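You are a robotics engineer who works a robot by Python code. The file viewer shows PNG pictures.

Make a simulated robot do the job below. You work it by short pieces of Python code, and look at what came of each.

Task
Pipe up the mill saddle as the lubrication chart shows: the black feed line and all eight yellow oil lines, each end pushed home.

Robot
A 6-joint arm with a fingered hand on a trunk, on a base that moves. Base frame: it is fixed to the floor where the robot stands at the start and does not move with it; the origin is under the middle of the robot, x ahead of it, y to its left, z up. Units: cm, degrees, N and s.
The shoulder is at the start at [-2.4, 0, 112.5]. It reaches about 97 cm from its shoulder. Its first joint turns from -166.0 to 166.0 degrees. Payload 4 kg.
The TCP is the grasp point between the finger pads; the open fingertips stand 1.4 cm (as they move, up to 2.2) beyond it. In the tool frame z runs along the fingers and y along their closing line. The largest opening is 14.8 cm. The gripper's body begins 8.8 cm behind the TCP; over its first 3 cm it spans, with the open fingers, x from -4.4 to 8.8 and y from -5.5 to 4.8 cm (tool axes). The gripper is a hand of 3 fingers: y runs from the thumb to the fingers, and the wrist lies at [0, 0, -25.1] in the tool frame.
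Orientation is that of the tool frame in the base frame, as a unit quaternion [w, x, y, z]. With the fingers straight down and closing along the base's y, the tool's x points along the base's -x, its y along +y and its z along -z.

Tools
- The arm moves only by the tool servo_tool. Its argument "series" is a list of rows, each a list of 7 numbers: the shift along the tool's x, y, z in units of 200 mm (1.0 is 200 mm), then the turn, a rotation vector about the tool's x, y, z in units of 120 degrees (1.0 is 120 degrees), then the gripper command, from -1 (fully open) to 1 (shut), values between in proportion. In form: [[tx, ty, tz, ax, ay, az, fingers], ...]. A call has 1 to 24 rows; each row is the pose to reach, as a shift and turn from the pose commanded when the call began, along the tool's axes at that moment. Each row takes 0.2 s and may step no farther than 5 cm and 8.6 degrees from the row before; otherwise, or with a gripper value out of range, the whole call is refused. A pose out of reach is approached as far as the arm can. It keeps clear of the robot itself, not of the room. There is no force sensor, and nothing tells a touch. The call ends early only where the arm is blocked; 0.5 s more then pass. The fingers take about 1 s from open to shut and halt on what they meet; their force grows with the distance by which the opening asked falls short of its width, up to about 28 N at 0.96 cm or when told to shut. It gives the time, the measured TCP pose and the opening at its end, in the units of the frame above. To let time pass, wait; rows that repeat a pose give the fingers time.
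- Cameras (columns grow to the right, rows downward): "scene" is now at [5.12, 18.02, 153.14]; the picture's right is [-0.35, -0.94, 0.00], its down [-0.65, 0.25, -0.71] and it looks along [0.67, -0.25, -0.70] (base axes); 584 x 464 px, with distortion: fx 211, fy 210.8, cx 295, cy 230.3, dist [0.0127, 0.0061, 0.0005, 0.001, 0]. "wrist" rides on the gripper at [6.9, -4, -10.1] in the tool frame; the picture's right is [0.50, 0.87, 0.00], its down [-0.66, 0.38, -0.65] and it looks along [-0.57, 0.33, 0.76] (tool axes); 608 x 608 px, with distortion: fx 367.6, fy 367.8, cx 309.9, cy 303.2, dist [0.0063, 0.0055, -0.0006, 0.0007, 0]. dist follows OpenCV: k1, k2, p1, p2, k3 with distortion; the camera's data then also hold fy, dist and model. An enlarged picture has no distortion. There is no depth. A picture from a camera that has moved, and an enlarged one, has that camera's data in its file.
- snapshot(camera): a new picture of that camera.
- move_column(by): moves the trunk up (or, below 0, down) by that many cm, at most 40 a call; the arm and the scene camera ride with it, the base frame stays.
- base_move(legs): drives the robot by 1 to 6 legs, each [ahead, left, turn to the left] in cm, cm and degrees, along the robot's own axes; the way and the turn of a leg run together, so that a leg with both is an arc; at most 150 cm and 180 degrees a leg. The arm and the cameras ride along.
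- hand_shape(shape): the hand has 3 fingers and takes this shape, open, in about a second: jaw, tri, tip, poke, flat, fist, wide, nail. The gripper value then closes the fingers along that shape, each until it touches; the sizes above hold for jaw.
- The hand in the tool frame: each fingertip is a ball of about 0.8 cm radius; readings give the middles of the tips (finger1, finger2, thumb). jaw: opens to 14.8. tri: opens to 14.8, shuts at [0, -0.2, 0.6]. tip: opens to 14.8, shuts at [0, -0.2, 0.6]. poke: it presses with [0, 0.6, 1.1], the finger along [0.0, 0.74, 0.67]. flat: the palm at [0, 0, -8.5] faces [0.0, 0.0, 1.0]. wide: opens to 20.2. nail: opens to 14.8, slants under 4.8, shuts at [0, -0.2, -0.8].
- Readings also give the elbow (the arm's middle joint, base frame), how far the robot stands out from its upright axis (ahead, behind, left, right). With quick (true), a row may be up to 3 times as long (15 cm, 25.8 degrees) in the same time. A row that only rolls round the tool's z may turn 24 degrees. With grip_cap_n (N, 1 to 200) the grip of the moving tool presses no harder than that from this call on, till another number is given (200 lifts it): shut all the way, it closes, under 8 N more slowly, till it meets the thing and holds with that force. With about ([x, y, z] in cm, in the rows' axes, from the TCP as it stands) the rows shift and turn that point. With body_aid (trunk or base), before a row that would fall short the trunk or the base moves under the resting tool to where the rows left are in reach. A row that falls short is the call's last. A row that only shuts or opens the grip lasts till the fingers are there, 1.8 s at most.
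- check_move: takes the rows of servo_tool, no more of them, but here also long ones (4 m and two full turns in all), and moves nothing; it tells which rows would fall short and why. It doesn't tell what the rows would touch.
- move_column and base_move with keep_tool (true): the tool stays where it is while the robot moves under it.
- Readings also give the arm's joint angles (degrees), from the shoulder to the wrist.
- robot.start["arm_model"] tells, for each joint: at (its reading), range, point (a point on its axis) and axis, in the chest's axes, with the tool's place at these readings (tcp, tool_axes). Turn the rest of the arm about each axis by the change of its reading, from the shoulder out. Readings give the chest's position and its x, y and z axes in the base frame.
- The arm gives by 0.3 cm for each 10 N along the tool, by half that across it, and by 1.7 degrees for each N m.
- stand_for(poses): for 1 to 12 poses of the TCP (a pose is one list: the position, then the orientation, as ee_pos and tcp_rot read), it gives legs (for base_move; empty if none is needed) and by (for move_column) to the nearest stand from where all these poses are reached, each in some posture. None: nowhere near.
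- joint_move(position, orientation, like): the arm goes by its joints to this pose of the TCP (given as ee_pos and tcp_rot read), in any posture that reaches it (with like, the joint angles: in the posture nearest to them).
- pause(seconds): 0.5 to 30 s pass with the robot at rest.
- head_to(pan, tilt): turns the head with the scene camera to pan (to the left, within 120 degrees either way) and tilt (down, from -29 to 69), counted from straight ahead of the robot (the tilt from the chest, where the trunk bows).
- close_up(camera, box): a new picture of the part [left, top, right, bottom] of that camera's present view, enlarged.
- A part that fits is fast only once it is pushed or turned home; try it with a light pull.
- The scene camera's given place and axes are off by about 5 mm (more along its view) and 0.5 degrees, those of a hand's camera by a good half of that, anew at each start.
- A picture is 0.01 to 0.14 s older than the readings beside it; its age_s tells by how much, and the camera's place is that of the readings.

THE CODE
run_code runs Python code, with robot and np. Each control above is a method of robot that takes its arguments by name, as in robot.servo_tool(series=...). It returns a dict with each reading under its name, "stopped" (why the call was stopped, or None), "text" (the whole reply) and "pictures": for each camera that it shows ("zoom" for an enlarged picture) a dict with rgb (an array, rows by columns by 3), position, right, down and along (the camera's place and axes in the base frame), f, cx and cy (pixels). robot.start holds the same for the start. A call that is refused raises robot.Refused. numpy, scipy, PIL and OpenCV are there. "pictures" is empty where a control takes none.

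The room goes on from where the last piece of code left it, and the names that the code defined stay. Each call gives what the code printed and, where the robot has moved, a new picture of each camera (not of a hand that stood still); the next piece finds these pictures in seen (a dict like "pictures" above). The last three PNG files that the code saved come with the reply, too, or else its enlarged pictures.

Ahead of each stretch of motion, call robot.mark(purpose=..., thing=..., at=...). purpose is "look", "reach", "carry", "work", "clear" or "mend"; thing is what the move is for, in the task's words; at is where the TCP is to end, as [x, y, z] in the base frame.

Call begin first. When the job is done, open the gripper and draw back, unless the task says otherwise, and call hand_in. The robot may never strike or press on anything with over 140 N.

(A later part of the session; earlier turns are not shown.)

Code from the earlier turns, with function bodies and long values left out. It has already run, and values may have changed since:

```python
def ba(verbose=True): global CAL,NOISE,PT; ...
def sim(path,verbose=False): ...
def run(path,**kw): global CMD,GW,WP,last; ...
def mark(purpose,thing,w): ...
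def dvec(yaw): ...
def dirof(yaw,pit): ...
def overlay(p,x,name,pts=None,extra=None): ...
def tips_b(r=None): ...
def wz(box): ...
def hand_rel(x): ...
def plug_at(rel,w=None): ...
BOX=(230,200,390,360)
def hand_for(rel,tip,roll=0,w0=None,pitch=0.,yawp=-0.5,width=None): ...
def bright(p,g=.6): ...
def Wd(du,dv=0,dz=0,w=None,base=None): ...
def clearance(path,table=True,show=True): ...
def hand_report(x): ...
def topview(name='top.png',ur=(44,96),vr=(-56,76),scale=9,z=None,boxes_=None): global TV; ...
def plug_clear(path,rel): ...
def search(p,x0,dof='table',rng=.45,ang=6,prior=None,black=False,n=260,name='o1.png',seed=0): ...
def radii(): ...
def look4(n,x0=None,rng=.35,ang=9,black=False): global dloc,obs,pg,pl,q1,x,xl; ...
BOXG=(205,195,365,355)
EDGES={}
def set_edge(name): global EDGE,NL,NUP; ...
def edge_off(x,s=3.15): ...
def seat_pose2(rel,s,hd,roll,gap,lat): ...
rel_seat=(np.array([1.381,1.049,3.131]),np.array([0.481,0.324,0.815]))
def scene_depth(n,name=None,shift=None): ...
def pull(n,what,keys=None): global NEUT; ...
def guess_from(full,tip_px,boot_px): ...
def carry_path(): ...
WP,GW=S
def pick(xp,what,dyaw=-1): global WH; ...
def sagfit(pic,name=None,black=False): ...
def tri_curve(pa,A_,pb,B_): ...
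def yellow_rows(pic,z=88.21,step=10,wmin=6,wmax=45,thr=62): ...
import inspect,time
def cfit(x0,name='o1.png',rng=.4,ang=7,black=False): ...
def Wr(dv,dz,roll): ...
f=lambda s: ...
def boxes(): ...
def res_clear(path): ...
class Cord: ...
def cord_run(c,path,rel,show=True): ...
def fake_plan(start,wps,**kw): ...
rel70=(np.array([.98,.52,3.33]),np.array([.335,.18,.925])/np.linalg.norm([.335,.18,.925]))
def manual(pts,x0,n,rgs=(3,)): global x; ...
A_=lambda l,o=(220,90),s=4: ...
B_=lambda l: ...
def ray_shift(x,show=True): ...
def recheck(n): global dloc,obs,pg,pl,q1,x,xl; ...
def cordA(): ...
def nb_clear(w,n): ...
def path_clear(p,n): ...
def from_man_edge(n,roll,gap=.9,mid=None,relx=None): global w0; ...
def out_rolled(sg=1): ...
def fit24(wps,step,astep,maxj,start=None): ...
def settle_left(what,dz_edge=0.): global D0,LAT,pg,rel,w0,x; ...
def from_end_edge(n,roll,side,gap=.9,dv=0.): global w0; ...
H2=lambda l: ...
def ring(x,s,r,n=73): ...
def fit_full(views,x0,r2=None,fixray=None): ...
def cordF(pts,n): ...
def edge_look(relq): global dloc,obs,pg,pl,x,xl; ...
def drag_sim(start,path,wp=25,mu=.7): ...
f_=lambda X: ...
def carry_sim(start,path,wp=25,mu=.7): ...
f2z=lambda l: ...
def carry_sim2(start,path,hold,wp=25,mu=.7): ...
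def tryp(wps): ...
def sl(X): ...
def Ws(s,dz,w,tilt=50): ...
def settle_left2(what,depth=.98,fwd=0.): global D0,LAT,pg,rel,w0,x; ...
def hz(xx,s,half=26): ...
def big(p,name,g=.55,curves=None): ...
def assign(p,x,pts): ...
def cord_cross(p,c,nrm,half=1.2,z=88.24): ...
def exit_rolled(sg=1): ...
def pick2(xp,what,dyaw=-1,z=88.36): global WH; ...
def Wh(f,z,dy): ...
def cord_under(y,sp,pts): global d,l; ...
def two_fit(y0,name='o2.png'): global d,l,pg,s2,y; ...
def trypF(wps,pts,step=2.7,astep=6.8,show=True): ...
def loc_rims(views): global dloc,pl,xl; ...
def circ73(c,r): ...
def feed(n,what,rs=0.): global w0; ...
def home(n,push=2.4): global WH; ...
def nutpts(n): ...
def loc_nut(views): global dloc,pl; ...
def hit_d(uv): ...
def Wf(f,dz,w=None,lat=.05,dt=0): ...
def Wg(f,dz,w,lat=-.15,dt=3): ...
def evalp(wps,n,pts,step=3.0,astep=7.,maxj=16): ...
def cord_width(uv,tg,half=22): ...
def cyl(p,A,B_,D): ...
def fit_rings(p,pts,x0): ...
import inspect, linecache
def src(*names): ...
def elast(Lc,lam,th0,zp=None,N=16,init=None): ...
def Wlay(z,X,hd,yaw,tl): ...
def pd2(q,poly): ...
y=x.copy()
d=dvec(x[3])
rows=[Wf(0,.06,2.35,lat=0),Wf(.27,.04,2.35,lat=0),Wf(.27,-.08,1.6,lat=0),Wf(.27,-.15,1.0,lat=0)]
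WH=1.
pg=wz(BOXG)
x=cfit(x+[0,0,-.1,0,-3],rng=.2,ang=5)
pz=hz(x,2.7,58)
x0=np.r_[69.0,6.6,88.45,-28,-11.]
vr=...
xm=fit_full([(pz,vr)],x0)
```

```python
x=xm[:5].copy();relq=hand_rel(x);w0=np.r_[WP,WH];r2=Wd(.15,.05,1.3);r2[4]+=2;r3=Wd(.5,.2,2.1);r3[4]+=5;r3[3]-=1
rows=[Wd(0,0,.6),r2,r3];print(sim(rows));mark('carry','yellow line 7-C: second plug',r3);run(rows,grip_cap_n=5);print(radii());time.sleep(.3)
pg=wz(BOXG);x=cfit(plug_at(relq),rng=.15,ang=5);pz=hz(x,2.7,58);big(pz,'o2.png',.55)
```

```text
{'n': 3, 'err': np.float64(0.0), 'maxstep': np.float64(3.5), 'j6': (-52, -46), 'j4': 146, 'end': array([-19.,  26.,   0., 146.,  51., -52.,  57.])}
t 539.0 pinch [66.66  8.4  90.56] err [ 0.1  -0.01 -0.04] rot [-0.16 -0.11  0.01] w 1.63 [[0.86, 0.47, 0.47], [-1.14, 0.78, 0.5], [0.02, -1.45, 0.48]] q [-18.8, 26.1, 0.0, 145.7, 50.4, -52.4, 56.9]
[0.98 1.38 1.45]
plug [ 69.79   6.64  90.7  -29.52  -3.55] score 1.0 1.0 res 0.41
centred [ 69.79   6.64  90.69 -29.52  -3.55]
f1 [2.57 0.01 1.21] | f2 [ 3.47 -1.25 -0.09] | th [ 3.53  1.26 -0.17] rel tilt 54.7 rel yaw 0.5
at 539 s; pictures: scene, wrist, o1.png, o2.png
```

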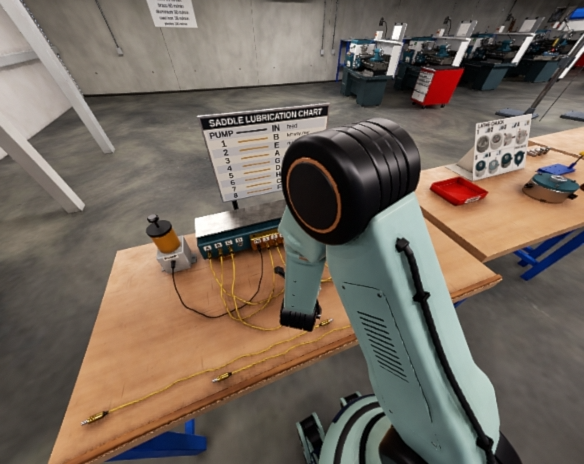

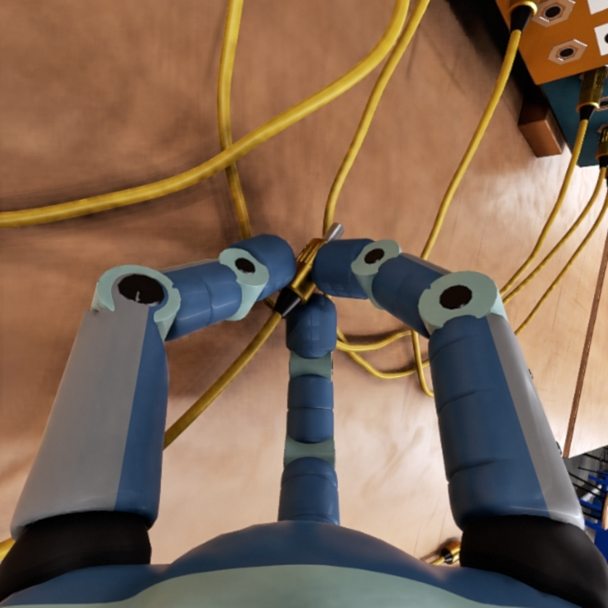

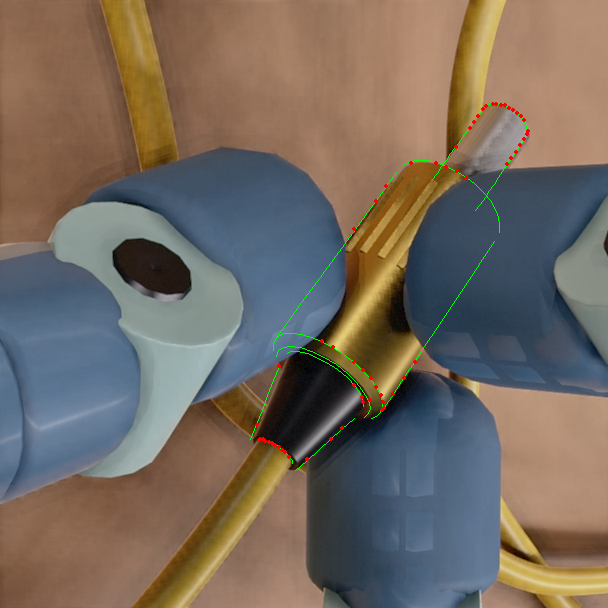

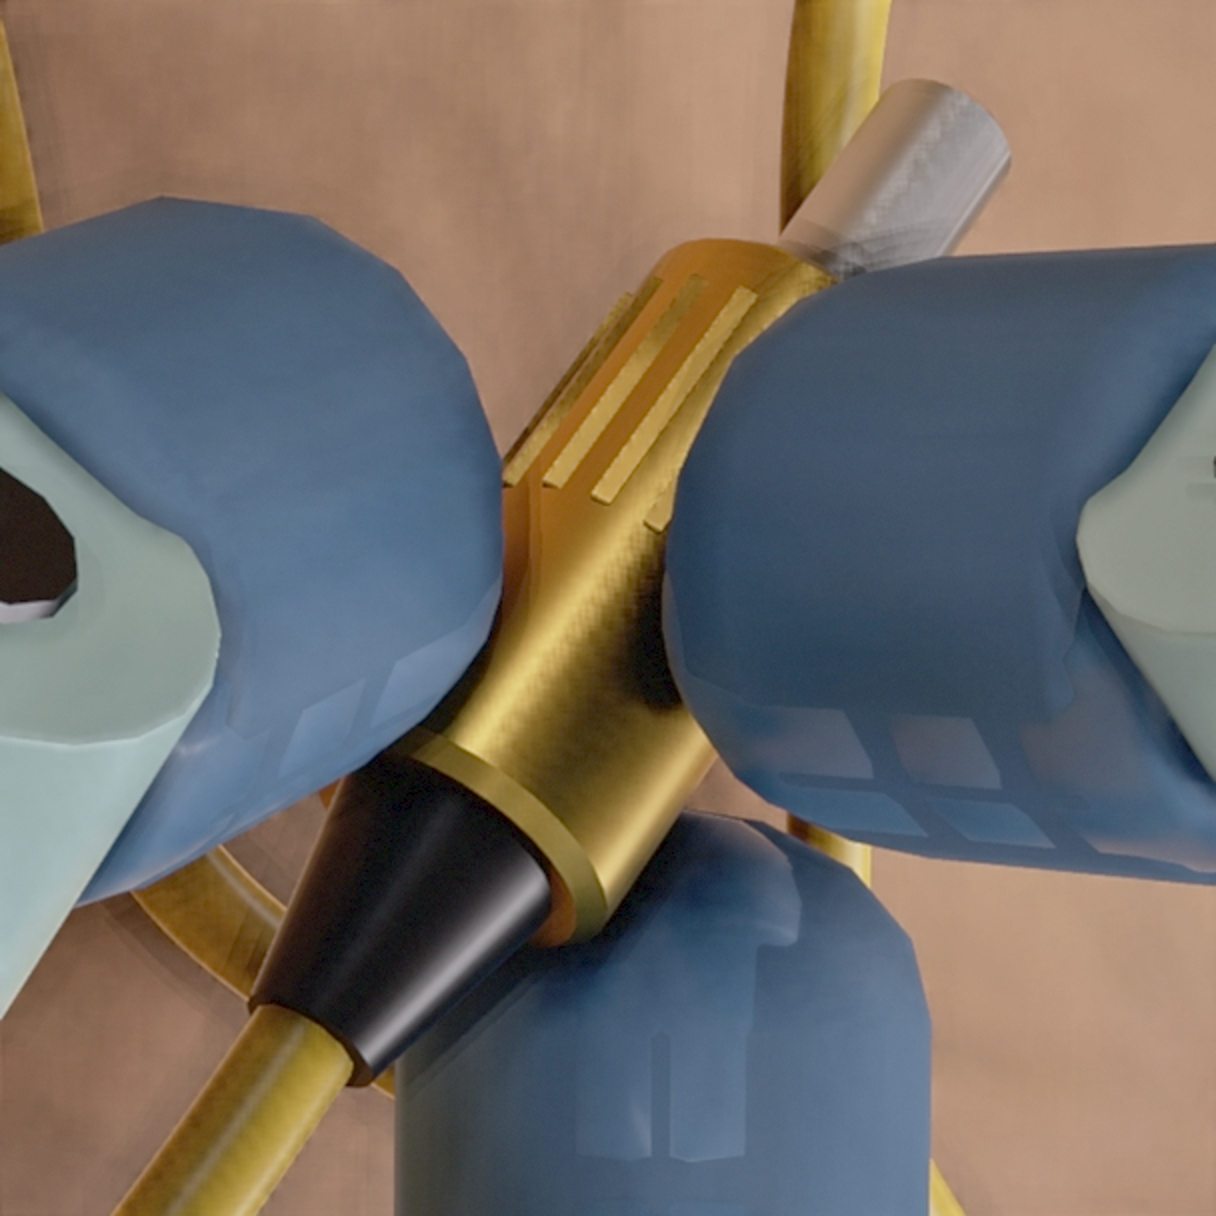

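```python
relq=hand_rel(x);print(relq,rel70);set_edge('left');wsL=seat_pose2(relq,-2.1,0,-35,.45,-.05);print(wsL.round(2),EDGES)
topview('top.png',ur=(44,92),vr=(-10,50),scale=18,z=88.2)
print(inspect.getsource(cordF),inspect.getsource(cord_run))
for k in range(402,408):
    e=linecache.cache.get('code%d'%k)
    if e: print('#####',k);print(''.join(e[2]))
```

```text
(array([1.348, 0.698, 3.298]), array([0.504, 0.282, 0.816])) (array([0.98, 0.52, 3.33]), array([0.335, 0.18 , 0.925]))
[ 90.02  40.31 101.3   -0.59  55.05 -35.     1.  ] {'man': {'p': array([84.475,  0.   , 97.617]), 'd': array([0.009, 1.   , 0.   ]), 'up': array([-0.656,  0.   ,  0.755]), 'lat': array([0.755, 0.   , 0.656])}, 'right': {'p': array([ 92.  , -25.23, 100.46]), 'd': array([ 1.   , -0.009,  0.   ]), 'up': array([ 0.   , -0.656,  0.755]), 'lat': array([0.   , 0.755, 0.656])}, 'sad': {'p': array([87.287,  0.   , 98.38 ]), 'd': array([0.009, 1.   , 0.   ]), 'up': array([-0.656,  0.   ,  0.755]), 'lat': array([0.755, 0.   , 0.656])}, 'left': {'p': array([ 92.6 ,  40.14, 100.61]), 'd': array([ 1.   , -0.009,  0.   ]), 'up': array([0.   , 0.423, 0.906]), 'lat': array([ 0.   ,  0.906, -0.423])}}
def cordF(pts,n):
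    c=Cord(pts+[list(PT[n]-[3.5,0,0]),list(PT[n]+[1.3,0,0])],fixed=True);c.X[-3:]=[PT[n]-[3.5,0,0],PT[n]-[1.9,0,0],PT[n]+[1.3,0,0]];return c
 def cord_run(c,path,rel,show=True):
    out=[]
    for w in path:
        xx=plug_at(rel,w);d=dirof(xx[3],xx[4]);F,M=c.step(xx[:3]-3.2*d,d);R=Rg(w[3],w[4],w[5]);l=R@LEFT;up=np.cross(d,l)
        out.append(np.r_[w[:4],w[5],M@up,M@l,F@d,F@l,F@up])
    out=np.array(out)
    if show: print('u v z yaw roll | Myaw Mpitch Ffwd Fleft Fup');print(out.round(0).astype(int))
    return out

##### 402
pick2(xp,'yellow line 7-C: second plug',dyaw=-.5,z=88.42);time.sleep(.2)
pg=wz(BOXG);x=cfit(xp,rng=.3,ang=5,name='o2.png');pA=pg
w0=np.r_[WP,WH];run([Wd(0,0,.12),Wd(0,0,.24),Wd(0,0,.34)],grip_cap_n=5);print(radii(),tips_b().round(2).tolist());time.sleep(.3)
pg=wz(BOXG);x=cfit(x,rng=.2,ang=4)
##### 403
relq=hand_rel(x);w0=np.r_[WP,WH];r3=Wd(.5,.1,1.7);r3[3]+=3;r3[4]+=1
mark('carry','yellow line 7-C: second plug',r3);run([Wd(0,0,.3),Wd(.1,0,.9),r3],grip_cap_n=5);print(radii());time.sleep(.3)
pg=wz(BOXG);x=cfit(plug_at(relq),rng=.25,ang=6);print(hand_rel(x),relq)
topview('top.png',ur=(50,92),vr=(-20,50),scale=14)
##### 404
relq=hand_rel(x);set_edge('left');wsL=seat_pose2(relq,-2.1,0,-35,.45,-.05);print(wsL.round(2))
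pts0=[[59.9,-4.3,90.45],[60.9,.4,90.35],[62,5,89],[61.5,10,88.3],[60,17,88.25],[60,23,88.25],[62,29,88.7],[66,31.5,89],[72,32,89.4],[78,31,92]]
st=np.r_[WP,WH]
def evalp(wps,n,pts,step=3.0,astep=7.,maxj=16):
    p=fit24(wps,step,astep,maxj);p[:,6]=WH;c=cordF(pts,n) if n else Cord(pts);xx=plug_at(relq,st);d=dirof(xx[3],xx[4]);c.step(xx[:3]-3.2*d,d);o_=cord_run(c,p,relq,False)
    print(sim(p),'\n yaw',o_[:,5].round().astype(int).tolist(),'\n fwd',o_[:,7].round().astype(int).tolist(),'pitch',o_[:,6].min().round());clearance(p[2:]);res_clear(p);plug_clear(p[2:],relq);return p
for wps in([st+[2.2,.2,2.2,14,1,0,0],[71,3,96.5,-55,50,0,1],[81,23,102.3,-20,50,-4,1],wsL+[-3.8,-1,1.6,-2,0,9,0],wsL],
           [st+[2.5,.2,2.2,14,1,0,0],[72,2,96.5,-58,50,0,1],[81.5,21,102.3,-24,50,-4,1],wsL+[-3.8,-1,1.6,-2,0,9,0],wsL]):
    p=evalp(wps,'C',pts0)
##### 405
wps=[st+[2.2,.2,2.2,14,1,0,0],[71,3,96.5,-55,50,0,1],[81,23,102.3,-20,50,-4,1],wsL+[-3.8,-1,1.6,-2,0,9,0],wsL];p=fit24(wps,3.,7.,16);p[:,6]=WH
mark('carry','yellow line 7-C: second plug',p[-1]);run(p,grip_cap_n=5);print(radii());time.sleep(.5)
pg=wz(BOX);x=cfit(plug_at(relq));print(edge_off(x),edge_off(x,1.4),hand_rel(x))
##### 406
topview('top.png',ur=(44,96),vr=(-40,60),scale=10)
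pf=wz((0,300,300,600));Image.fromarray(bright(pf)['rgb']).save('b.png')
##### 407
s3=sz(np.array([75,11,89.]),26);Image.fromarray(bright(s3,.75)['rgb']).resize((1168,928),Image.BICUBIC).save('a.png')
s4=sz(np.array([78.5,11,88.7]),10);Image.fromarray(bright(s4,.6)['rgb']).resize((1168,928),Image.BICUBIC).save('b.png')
at 539 s; pictures: top.png
```

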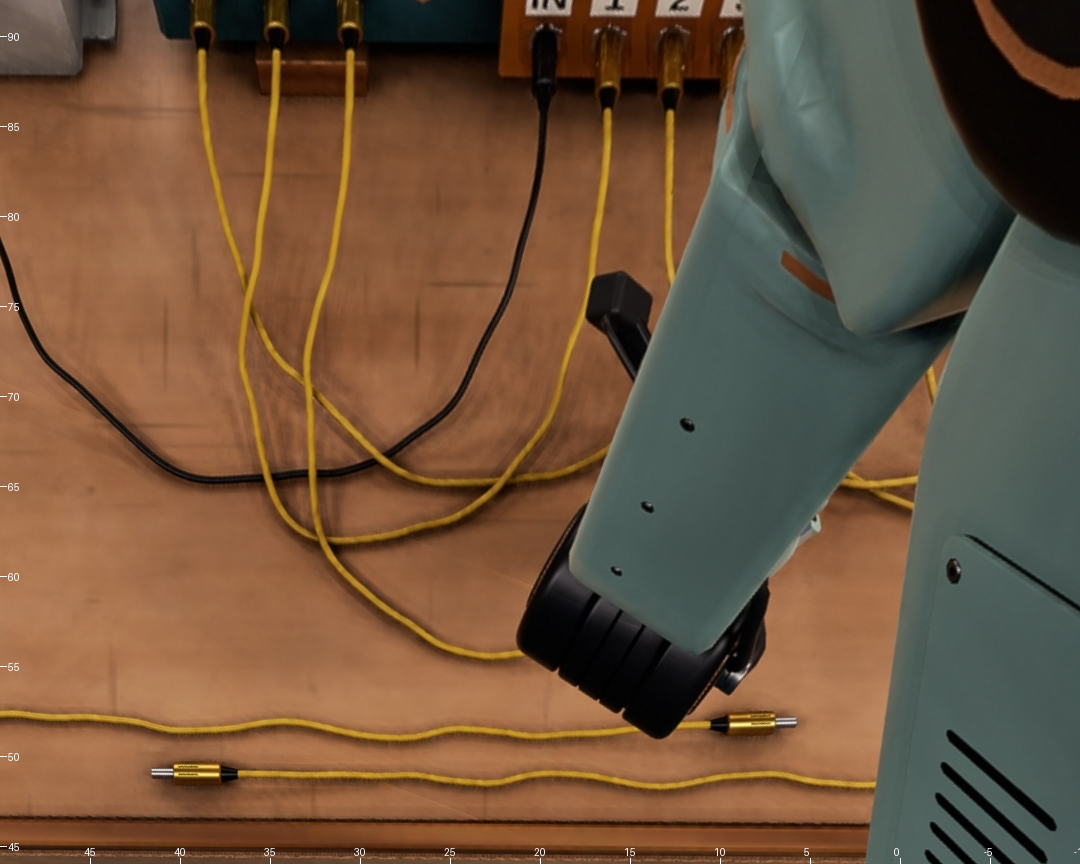

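```python
pts0=[[69.8,6.6,90.7],[65.6,9.0,91.0],[61,12,89.5],[57,16.5,88.25],[55.5,22.5,88.25],[58,28.5,88.25],[62.5,32.3,88.7],[70,32.8,89],[78,31.3,92]]
st=np.r_[WP,WH]
for wps in([st+[1.2,.8,2.6,-1,0,0,0],[73.5,14,97.6,-30,52,0,1],[81,27,102.3,-14,53,-5,1],wsL+[-3.8,-.8,1.6,0,0,9,0],wsL],
           [st+[1.5,.6,2.6,0,0,0,0],[75,13,98,-25,52,0,1],[82,26,102.5,-14,53,-8,1],wsL+[-3.8,-1.2,1.7,-2,0,9,0],wsL]):
    p=evalp(wps,'C',pts0)
```

```text
{'n': 17, 'err': np.float64(0.0), 'maxstep': np.float64(9.7), 'j6': (-56, -41), 'j4': 145, 'end': array([-41.,  47.,   0.,  75.,  95., -56., -42.])} 
 yaw [1, -2, 1, 4, 8, 10, 12, 12, 13, 13, 12, 11, 7, 2, -6, -11, -12] 
 fwd [-3, -4, -4, -4, -4, -3, -3, -3, -3, -3, -4, -4, -5, -5, -6, -7, -7] pitch -71.0
clear {'slab': (0.33, 'th', 14)}
reservoir (1.39, 'f1', 16)
plug clear (np.float64(0.51), 'slab', 14)
{'n': 18, 'err': np.float64(0.0), 'maxstep': np.float64(8.5), 'j6': (-56, -39), 'j4': 145, 'end': array([-41.,  47.,   0.,  75.,  95., -56., -42.])} 
 yaw [-1, -5, -5, -3, -1, 2, 4, 6, 7, 8, 8, 8, 7, 5, 1, -6, -11, -12] 
 fwd [-5, -5, -5, -5, -5, -5, -4, -4, -4, -4, -4, -4, -4, -5, -5, -6, -7, -7] pitch -71.0
clear {'slab': (0.33, 'th', 15)}
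reservoir (1.39, 'f1', 17)
plug clear (np.float64(0.51), 'slab', 15)
at 539 s; pictures: none, as the robot has not moved
```

```python
mark('carry','yellow line 7-C: second plug',p[-1]);run(p,grip_cap_n=5);print(radii());time.sleep(.5)
pg=wz(BOX);x=cfit(plug_at(relq));print(edge_off(x),edge_off(x,1.4),hand_rel(x))
```

```text
t 543.1 pinch [ 89.93  40.17 101.36] err [-0.09 -0.14  0.06] rot [0.39 0.13 0.05] w 1.62 [[0.86, 0.47, 0.47], [-1.33, 0.79, 0.56], [0.02, -1.45, 0.48]] q [-41.5, 46.8, 0.0, 75.6, 95.0, -56.3, -41.6]
[0.98 1.55 1.45]
plug [ 93.64  40.52 101.73   3.1    2.84] score 1.08 1.06 res 0.69
centred [ 93.71  40.39 101.68   3.1    2.84]
f1 [2.68 0.05 1.37] | f2 [ 3.74 -1.3  -0.03] | th [3.71 1.32 0.06] rel tilt 50.5 rel yaw 1.3
(0.26, -0.33) (0.38, -0.26) (array([1.381, 0.835, 3.433]), array([0.562, 0.298, 0.772]))
at 543 s; pictures: scene, wrist, o1.png
```

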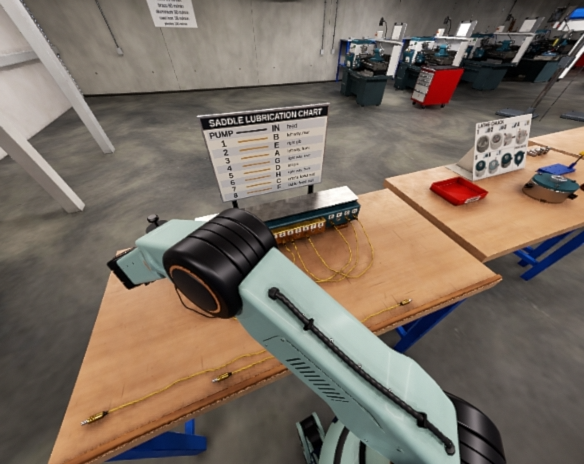

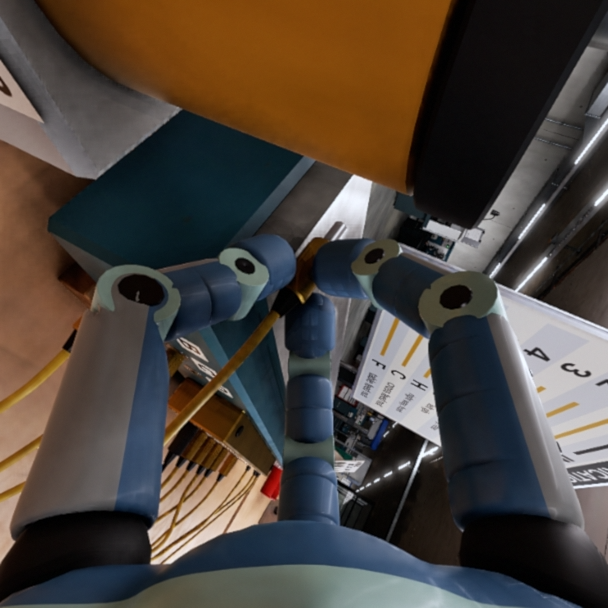

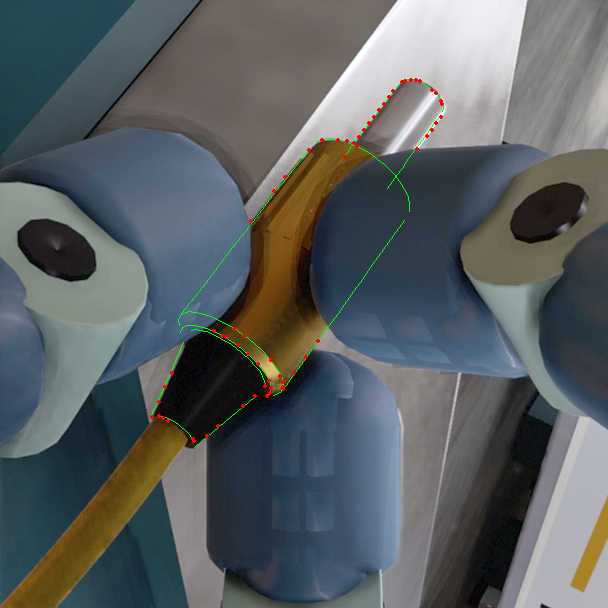

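```python
print(rel_seat);hand_report(plug_at(rel_seat));hand_report(plug_at(rel70))
settle_left2('yellow line 7-C',depth=.75,fwd=.35)
pz=hz(x,2.7,58);big(pz,'o2.png',.55)
```

```text
(array([1.381, 1.049, 3.131]), array([0.481, 0.324, 0.815]))
f1 [2.59 0.07 0.91] | f2 [ 3.47 -1.33 -0.55] | th [ 3.61  1.28 -0.47] rel tilt 54.6 rel yaw -2.3
f1 [ 2.68 -0.05  0.95] | f2 [ 3.27 -1.41 -0.69] | th [ 3.29  1.2  -0.62] rel tilt 67.7 rel yaw 0.7
reservoir (0.79, 'f1', 3)
t 543.8 pinch [ 90.04  40.42 100.94] err [ 0.02 -0.03  0.12] rot [ 0.18 -0.04 -0.02] w 1.62 [[0.86, 0.47, 0.47], [-1.33, 0.79, 0.56], [0.02, -1.45, 0.48]] q [-41.8, 48.1, 0.0, 74.5, 94.6, -57.6, -42.7]
t 544.9 pinch [ 90.26  40.3  100.51] err [-0.11  0.21  0.22] rot [ 0.14 -0.42  0.02] w 1.69 [[1.27, 0.57, 0.5], [-1.33, 0.79, 0.56], [-0.03, -1.5, 0.5]] q [-41.6, 48.9, 0.0, 74.1, 93.7, -58.0, -42.8]
radii [1.39 1.55 1.5 ] [ 90.37  40.09 100.29  -0.59  55.05 -38.  ]
plug [ 93.98  40.78 100.86   1.66  -1.88] score 1.07 1.06 res 0.48
centred [ 94.05  40.67 100.83   1.66  -1.88]
f1 [2.53 0.14 1.39] | f2 [ 3.78 -1.29 -0.41] | th [ 3.69  1.35 -0.39] rel tilt 55.5 rel yaw 3.2
(-0.13, 0.25) (-0.15, 0.33) (array([1.545, 0.726, 3.385]), array([0.517, 0.235, 0.823])) [[ 91.52  41.56 101.92]
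 [ 90.33  39.29 101.42]
 [ 90.3   41.38  99.81]]
at 545 s; pictures: scene, wrist, o1.png, o2.png
```

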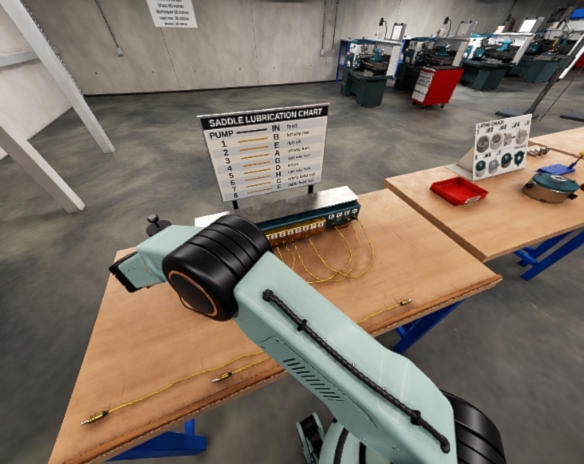

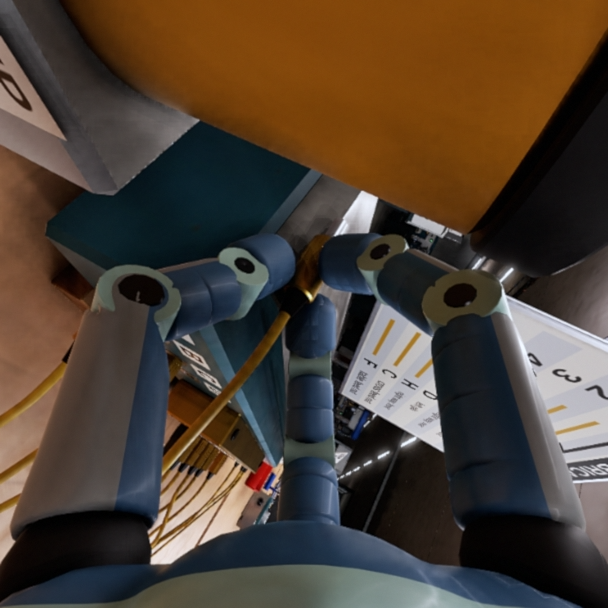

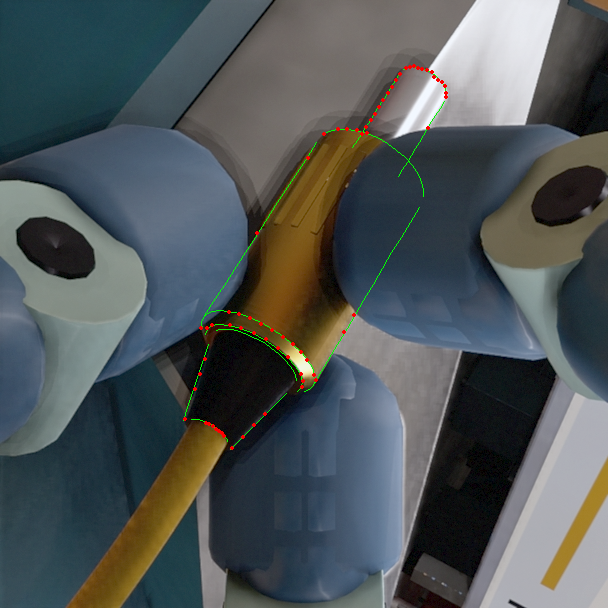

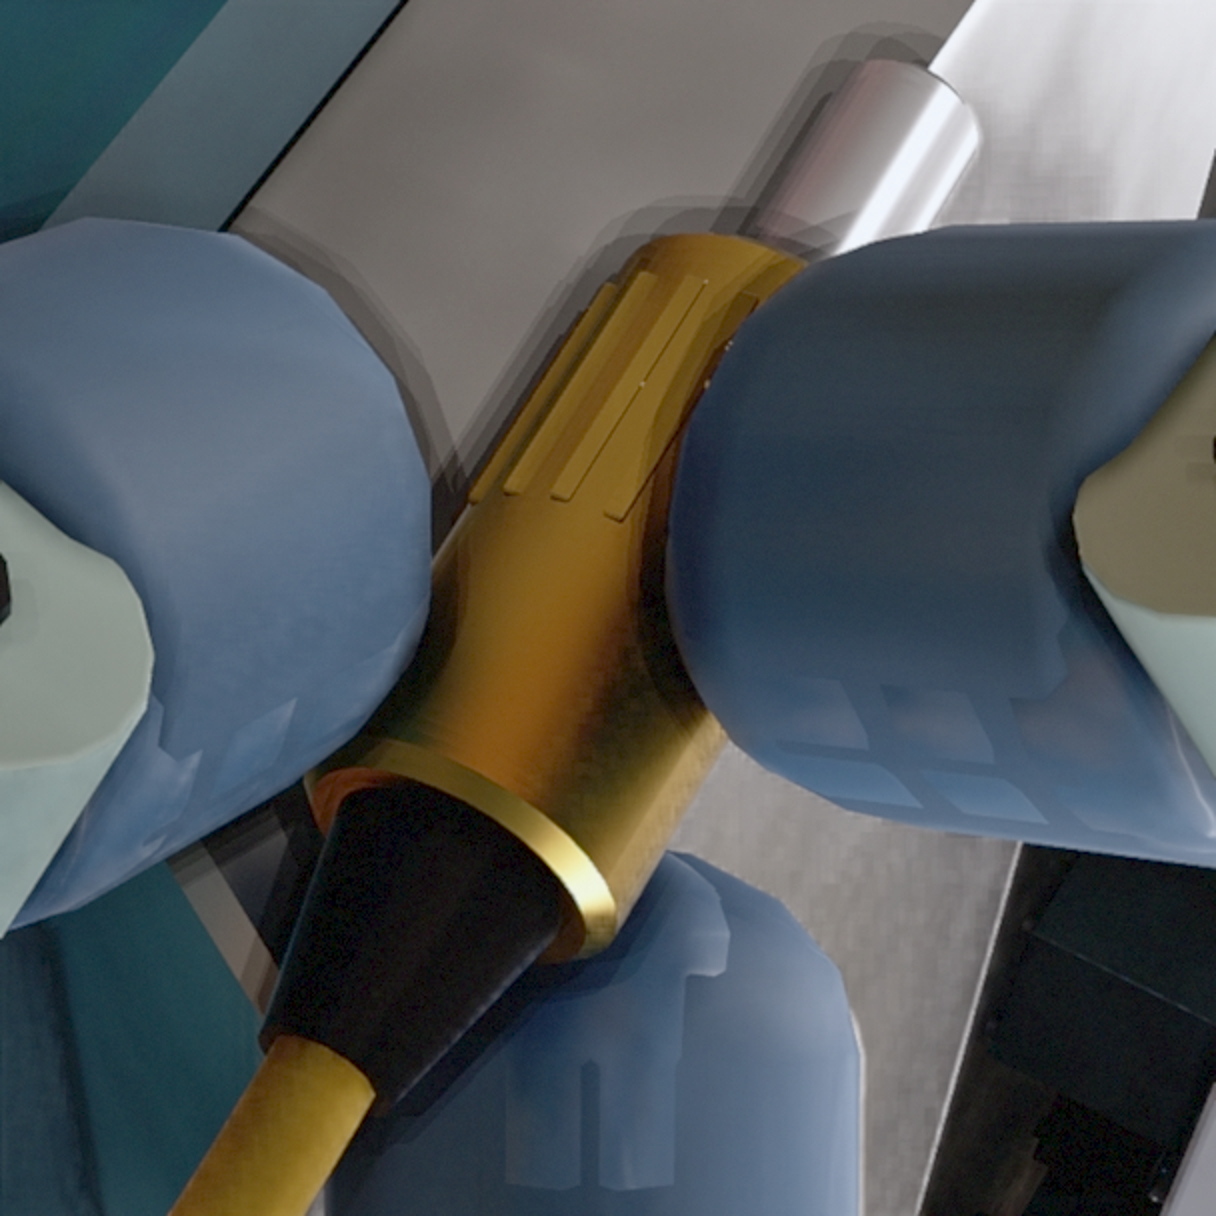

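```python
for roll in(-36,-30,-24,-18):
    w=hand_for(rel70,PT['7']+[1.3,0,0],roll,width=.6);w2=w.copy();w2[6]=2.0
    print(roll,nb_clear(w,'7'),'| open',nb_clear(w2,'7'),{k:v for k,v in clearance([w],show=False).items() if 'plug' not in k},sim([w])['end'])
wt,p=from_end_edge('7',-24,1,dv=-.5);print(p.round(1))
WH=.6;mark('carry','yellow line 7-C: to port 7',wt)
run(p[:3],grip_cap_n=9);print(radii());time.sleep(.1)
pg=wz(BOX);x=cfit(plug_at(rel70),rng=.35,ang=9);print(hand_rel(x))
```

```text
-36 {'6cord': (-0.73, 'th')} | open {'6cord': (-0.7, 'th')} {'manifold': (0.36, 'f1', 0)} [  7.  39.   0. 129.   7. -68.  22.]
-30 {'6cord': (-0.46, 'th')} | open {'6cord': (-0.44, 'th')} {'manifold': (0.36, 'f1', 0)} [  9.  38.   0. 129.   4. -66.  29.]
-24 {'6plug': (0.68, 'th'), '6cord': (-0.49, 'th')} | open {'6plug': (0.71, 'th'), '6cord': (-0.39, 'th')} {'manifold': (0.36, 'f1', 0)} [ 10.  37.   0. 129.   0. -64.  36.]
-18 {'6plug': (0.48, 'th'), '6cord': (-0.46, 'th')} | open {'6plug': (0.47, 'th'), '6cord': (-0.36, 'th')} {'manifold': (0.36, 'f1', 0)} [ 11.  37.   0. 129.  -4. -62.  43.]
[ 80.14  -2.34  93.07  -1.23  67.96 -24.     0.6 ] {'n': 26, 'err': np.float64(0.0), 'maxstep': np.float64(7.7), 'j6': (-68, -53), 'j4': 137, 'end': array([ 11.,  36.,   0., 133.,  -0., -67.,  36.])}
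clear {'slab': (0.37, 'th', 0), 'plug6': (1.4, 'th', 20)}
plug clear (np.float64(0.5), 'slab', 0)
reservoir (0.67, 'f1', 2)
neighbours {'6cord': (-0.83, 'th', 21)}
[[ 90.4  40.1 100.3  -0.6  55.1 -38.    0.6]
 [ 90.4  40.2 100.5  -0.6  55.1 -38.    0.6]
 [ 90.4  40.4 100.9  -0.6  55.1 -38.    0.6]
 [ 89.7  40.4 101.3  -0.6  55.5 -37.5   0.6]
 [ 87.7  40.2 102.   -0.7  57.  -35.9   0.6]
 [ 85.9  38.6 102.   -0.7  58.2 -34.6   0.6]
 [ 84.8  36.6 101.9  -0.8  58.9 -33.8   0.6]
 [ 83.9  34.3 101.8  -0.8  59.4 -33.3   0.6]
 [ 83.1  32.1 101.7  -0.8  59.8 -32.9   0.6]
 [ 82.5  29.8 101.5  -0.8  60.1 -32.5   0.6]
 [ 82.   27.4 101.4  -0.9  60.4 -32.2   0.6]
 [ 81.5  25.1 101.3  -0.9  60.6 -31.9   0.6]
 [ 81.1  22.7 101.1  -0.9  60.9 -31.7   0.6]
 [ 80.7  20.4 100.9  -0.9  61.1 -31.4   0.6]
 [ 80.4  18.  100.7  -0.9  61.4 -31.1   0.6]
 [ 80.1  15.7 100.5  -0.9  61.7 -30.8   0.6]
 [ 79.8  13.3 100.3  -0.9  62.  -30.5   0.6]
 [ 79.6  10.9 100.   -0.9  62.3 -30.1   0.6]
 [ 79.4   8.5  99.7  -1.   62.8 -29.6   0.6]
 [ 79.3   6.2  99.4  -1.   63.3 -29.1   0.6]
 [ 79.2   3.8  99.   -1.   64.  -28.3   0.6]
 [ 79.2   1.7  98.   -1.1  65.  -27.2   0.6]
 [ 79.2  -0.2  96.5  -1.1  66.1 -26.    0.6]
 [ 79.2  -1.9  94.8  -1.2  67.3 -24.7   0.6]
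 [ 79.5  -2.7  93.2  -1.2  68.  -24.    0.6]
 [ 80.1  -2.3  93.1  -1.2  68.  -24.    0.6]]
t 546.0 pinch [ 90.46  40.43 100.93] err [0.09 0.04 0.01] rot [ 0.06 -0.21 -0.11] w 1.47 [[1.04, 0.54, 0.41], [-1.08, 0.67, 0.51], [-0.08, -1.42, 0.5]] q [-41.6, 48.8, 0.0, 73.3, 94.5, -58.2, -43.9]
[1.17 1.27 1.42]
plug [ 94.25  40.55 100.83  -1.99  -9.22] score 1.05 1.06 res 0.49
centred [ 94.15  40.72 100.88  -1.99  -9.22]
f1 [ 2.83 -0.01  1.22] | f2 [ 3.63 -1.12 -0.41] | th [ 3.53  1.19 -0.56] rel tilt 63.3 rel yaw 4.8
(array([1.37 , 0.395, 3.482]), array([0.429, 0.152, 0.89 ]))
at 546 s; pictures: scene, wrist, o1.png
```

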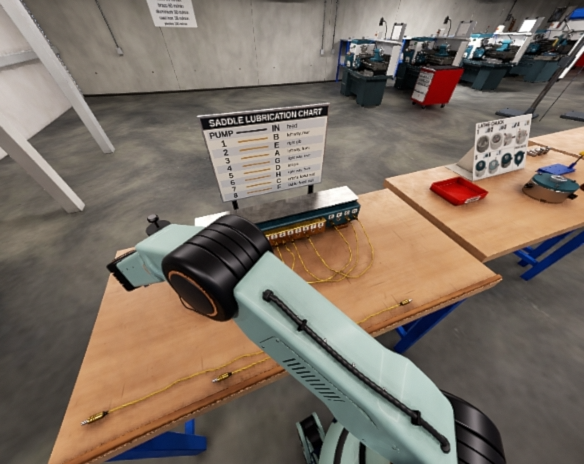

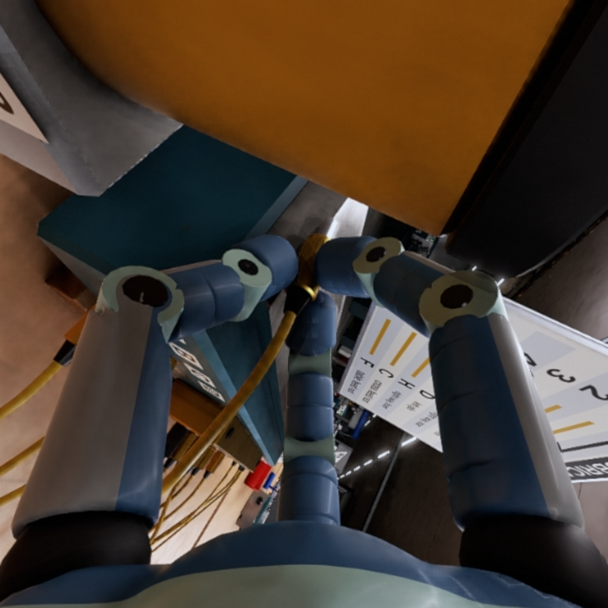

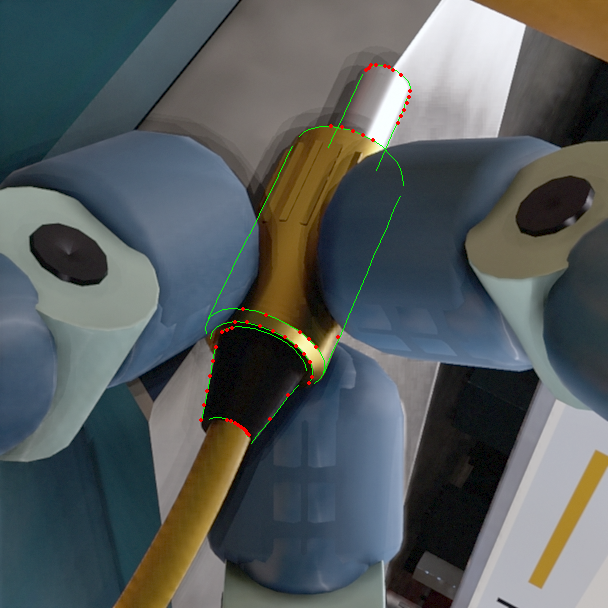

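```python
relm=(np.array([1.12,.46,3.55]),np.array([.35,.16,.923]));relm=(relm[0],relm[1]/np.linalg.norm(relm[1]))
wt=hand_for(relm,PT['7']-[.9,0,0],-24,width=.6);a=np.r_[WP,.6];f=lambda s:a+(wt-a)*s
m1=f(.12);m1[:3]=a[:3]+[-2.2,-.1,1.1];m2=f(.7);m2[:3]=[79.2,1.5,99.2];m3=wt.copy();m3[:3]+=[-.9,-1.1,1.3];m3[5]-=1
p=fit24([m1,m2,m3,wt],2.6,7,13);p[:,6]=.6;print(wt.round(2),sim(p));clearance(p);plug_clear(p,relm);path_clear(p,'7');print(p.round(1))
```

```text
[ 79.9   -2.36  93.09  -2.79  68.39 -24.     0.6 ] {'n': 22, 'err': np.float64(0.0), 'maxstep': np.float64(7.9), 'j6': (-68, -53), 'j4': 137, 'end': array([ 10.,  37.,   0., 133.,   2., -68.,  36.])}
clear {'slab': (0.39, 'th', 0)}
plug clear (np.float64(0.46), 'slab', 0)
neighbours {'6cord': (-1.07, 'th', 20)}
[[ 89.6  40.4 101.3  -0.7  55.6 -37.4   0.6]
 [ 87.5  40.  102.   -0.9  57.2 -35.7   0.6]
 [ 85.7  38.2 102.   -1.1  58.4 -34.4   0.6]
 [ 84.6  35.9 101.9  -1.3  59.1 -33.7   0.6]
 [ 83.8  33.5 101.8  -1.3  59.6 -33.2   0.6]
 [ 83.1  31.  101.7  -1.4  59.9 -32.8   0.6]
 [ 82.5  28.5 101.6  -1.4  60.2 -32.4   0.6]
 [ 82.   26.  101.5  -1.5  60.5 -32.1   0.6]
 [ 81.5  23.5 101.3  -1.5  60.8 -31.8   0.6]
 [ 81.1  20.9 101.2  -1.6  61.  -31.6   0.6]
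 [ 80.8  18.4 101.   -1.6  61.2 -31.3   0.6]
 [ 80.5  15.8 100.9  -1.7  61.5 -31.    0.6]
 [ 80.2  13.3 100.7  -1.7  61.8 -30.7   0.6]
 [ 79.9  10.7 100.4  -1.8  62.2 -30.3   0.6]
 [ 79.7   8.2 100.2  -1.8  62.6 -29.9   0.6]
 [ 79.5   5.7  99.9  -1.9  63.1 -29.4   0.6]
 [ 79.3   3.1  99.5  -2.   63.8 -28.8   0.6]
 [ 79.2   0.6  98.9  -2.2  64.8 -27.9   0.6]
 [ 79.1  -1.5  97.4  -2.5  66.5 -26.9   0.6]
 [ 79.   -3.1  95.5  -2.7  68.  -25.7   0.6]
 [ 79.5  -2.9  93.5  -2.8  68.4 -24.4   0.6]
 [ 79.9  -2.4  93.1  -2.8  68.4 -24.    0.6]]
at 546 s; pictures: none, as the robot has not moved
```

```python
m3=wt.copy();m3[:3]+=[-.9,-.3,.5];m3[5]-=.5
p=fit24([m1,m2,m3,wt],2.6,7,13);p[:,6]=.6;path_clear(p,'7');clearance(p)
run(p,grip_cap_n=9);print(radii());time.sleep(.4);rel=relm;look4('7');ray_shift(x)
pt_=hz(x,.9);pr_=hz(x,3.9);big(pt_,'o2.png');big(pr_,'o3.png')
```

```text
neighbours {'6cord': (-0.83, 'th', 20)}
clear {'slab': (0.38, 'th', 0)}
t 551.0 pinch [79.7  -2.39 93.01] err [-0.2  -0.04 -0.08] rot [-0.11  0.08 -0.17] w 1.55 [[0.9, 0.47, 0.4], [-1.07, 0.74, 0.37], [-0.08, -1.42, 0.5]] q [9.7, 36.7, 0.0, 133.7, 2.0, -68.2, 35.6]
[1.02 1.3  1.42]
plug [83.48 -1.84 93.59  5.41 -0.03] score 1.0 1.0 res 0.55
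f1 [3.14 0.01 1.17] | f2 [ 3.99 -1.1  -0.24] | th [ 3.66  1.24 -0.49] rel tilt 64.9 rel yaw 7.6
loc [-0.018 -0.119  0.053  0.048 -0.016 -0.   ] sd [0.02  0.027 0.028] chi [ 0.2  0.3 -0.3 -0.7]
['5', '7'] tip to hole [ 0.77 -0.25  0.25] yaw,pitch [ 5.4 -0. ] rel [1.32 0.26 3.71]
scene fix [[1.0, 0.2], [1.4, 0.1], [1.4, 0.2]]
ray shift -0.08 [1.13 1.18 1.31] ray [ 0.62 -0.72 -0.32]
at 551 s; pictures: scene, wrist, o1.png, o2.png, o3.png
```

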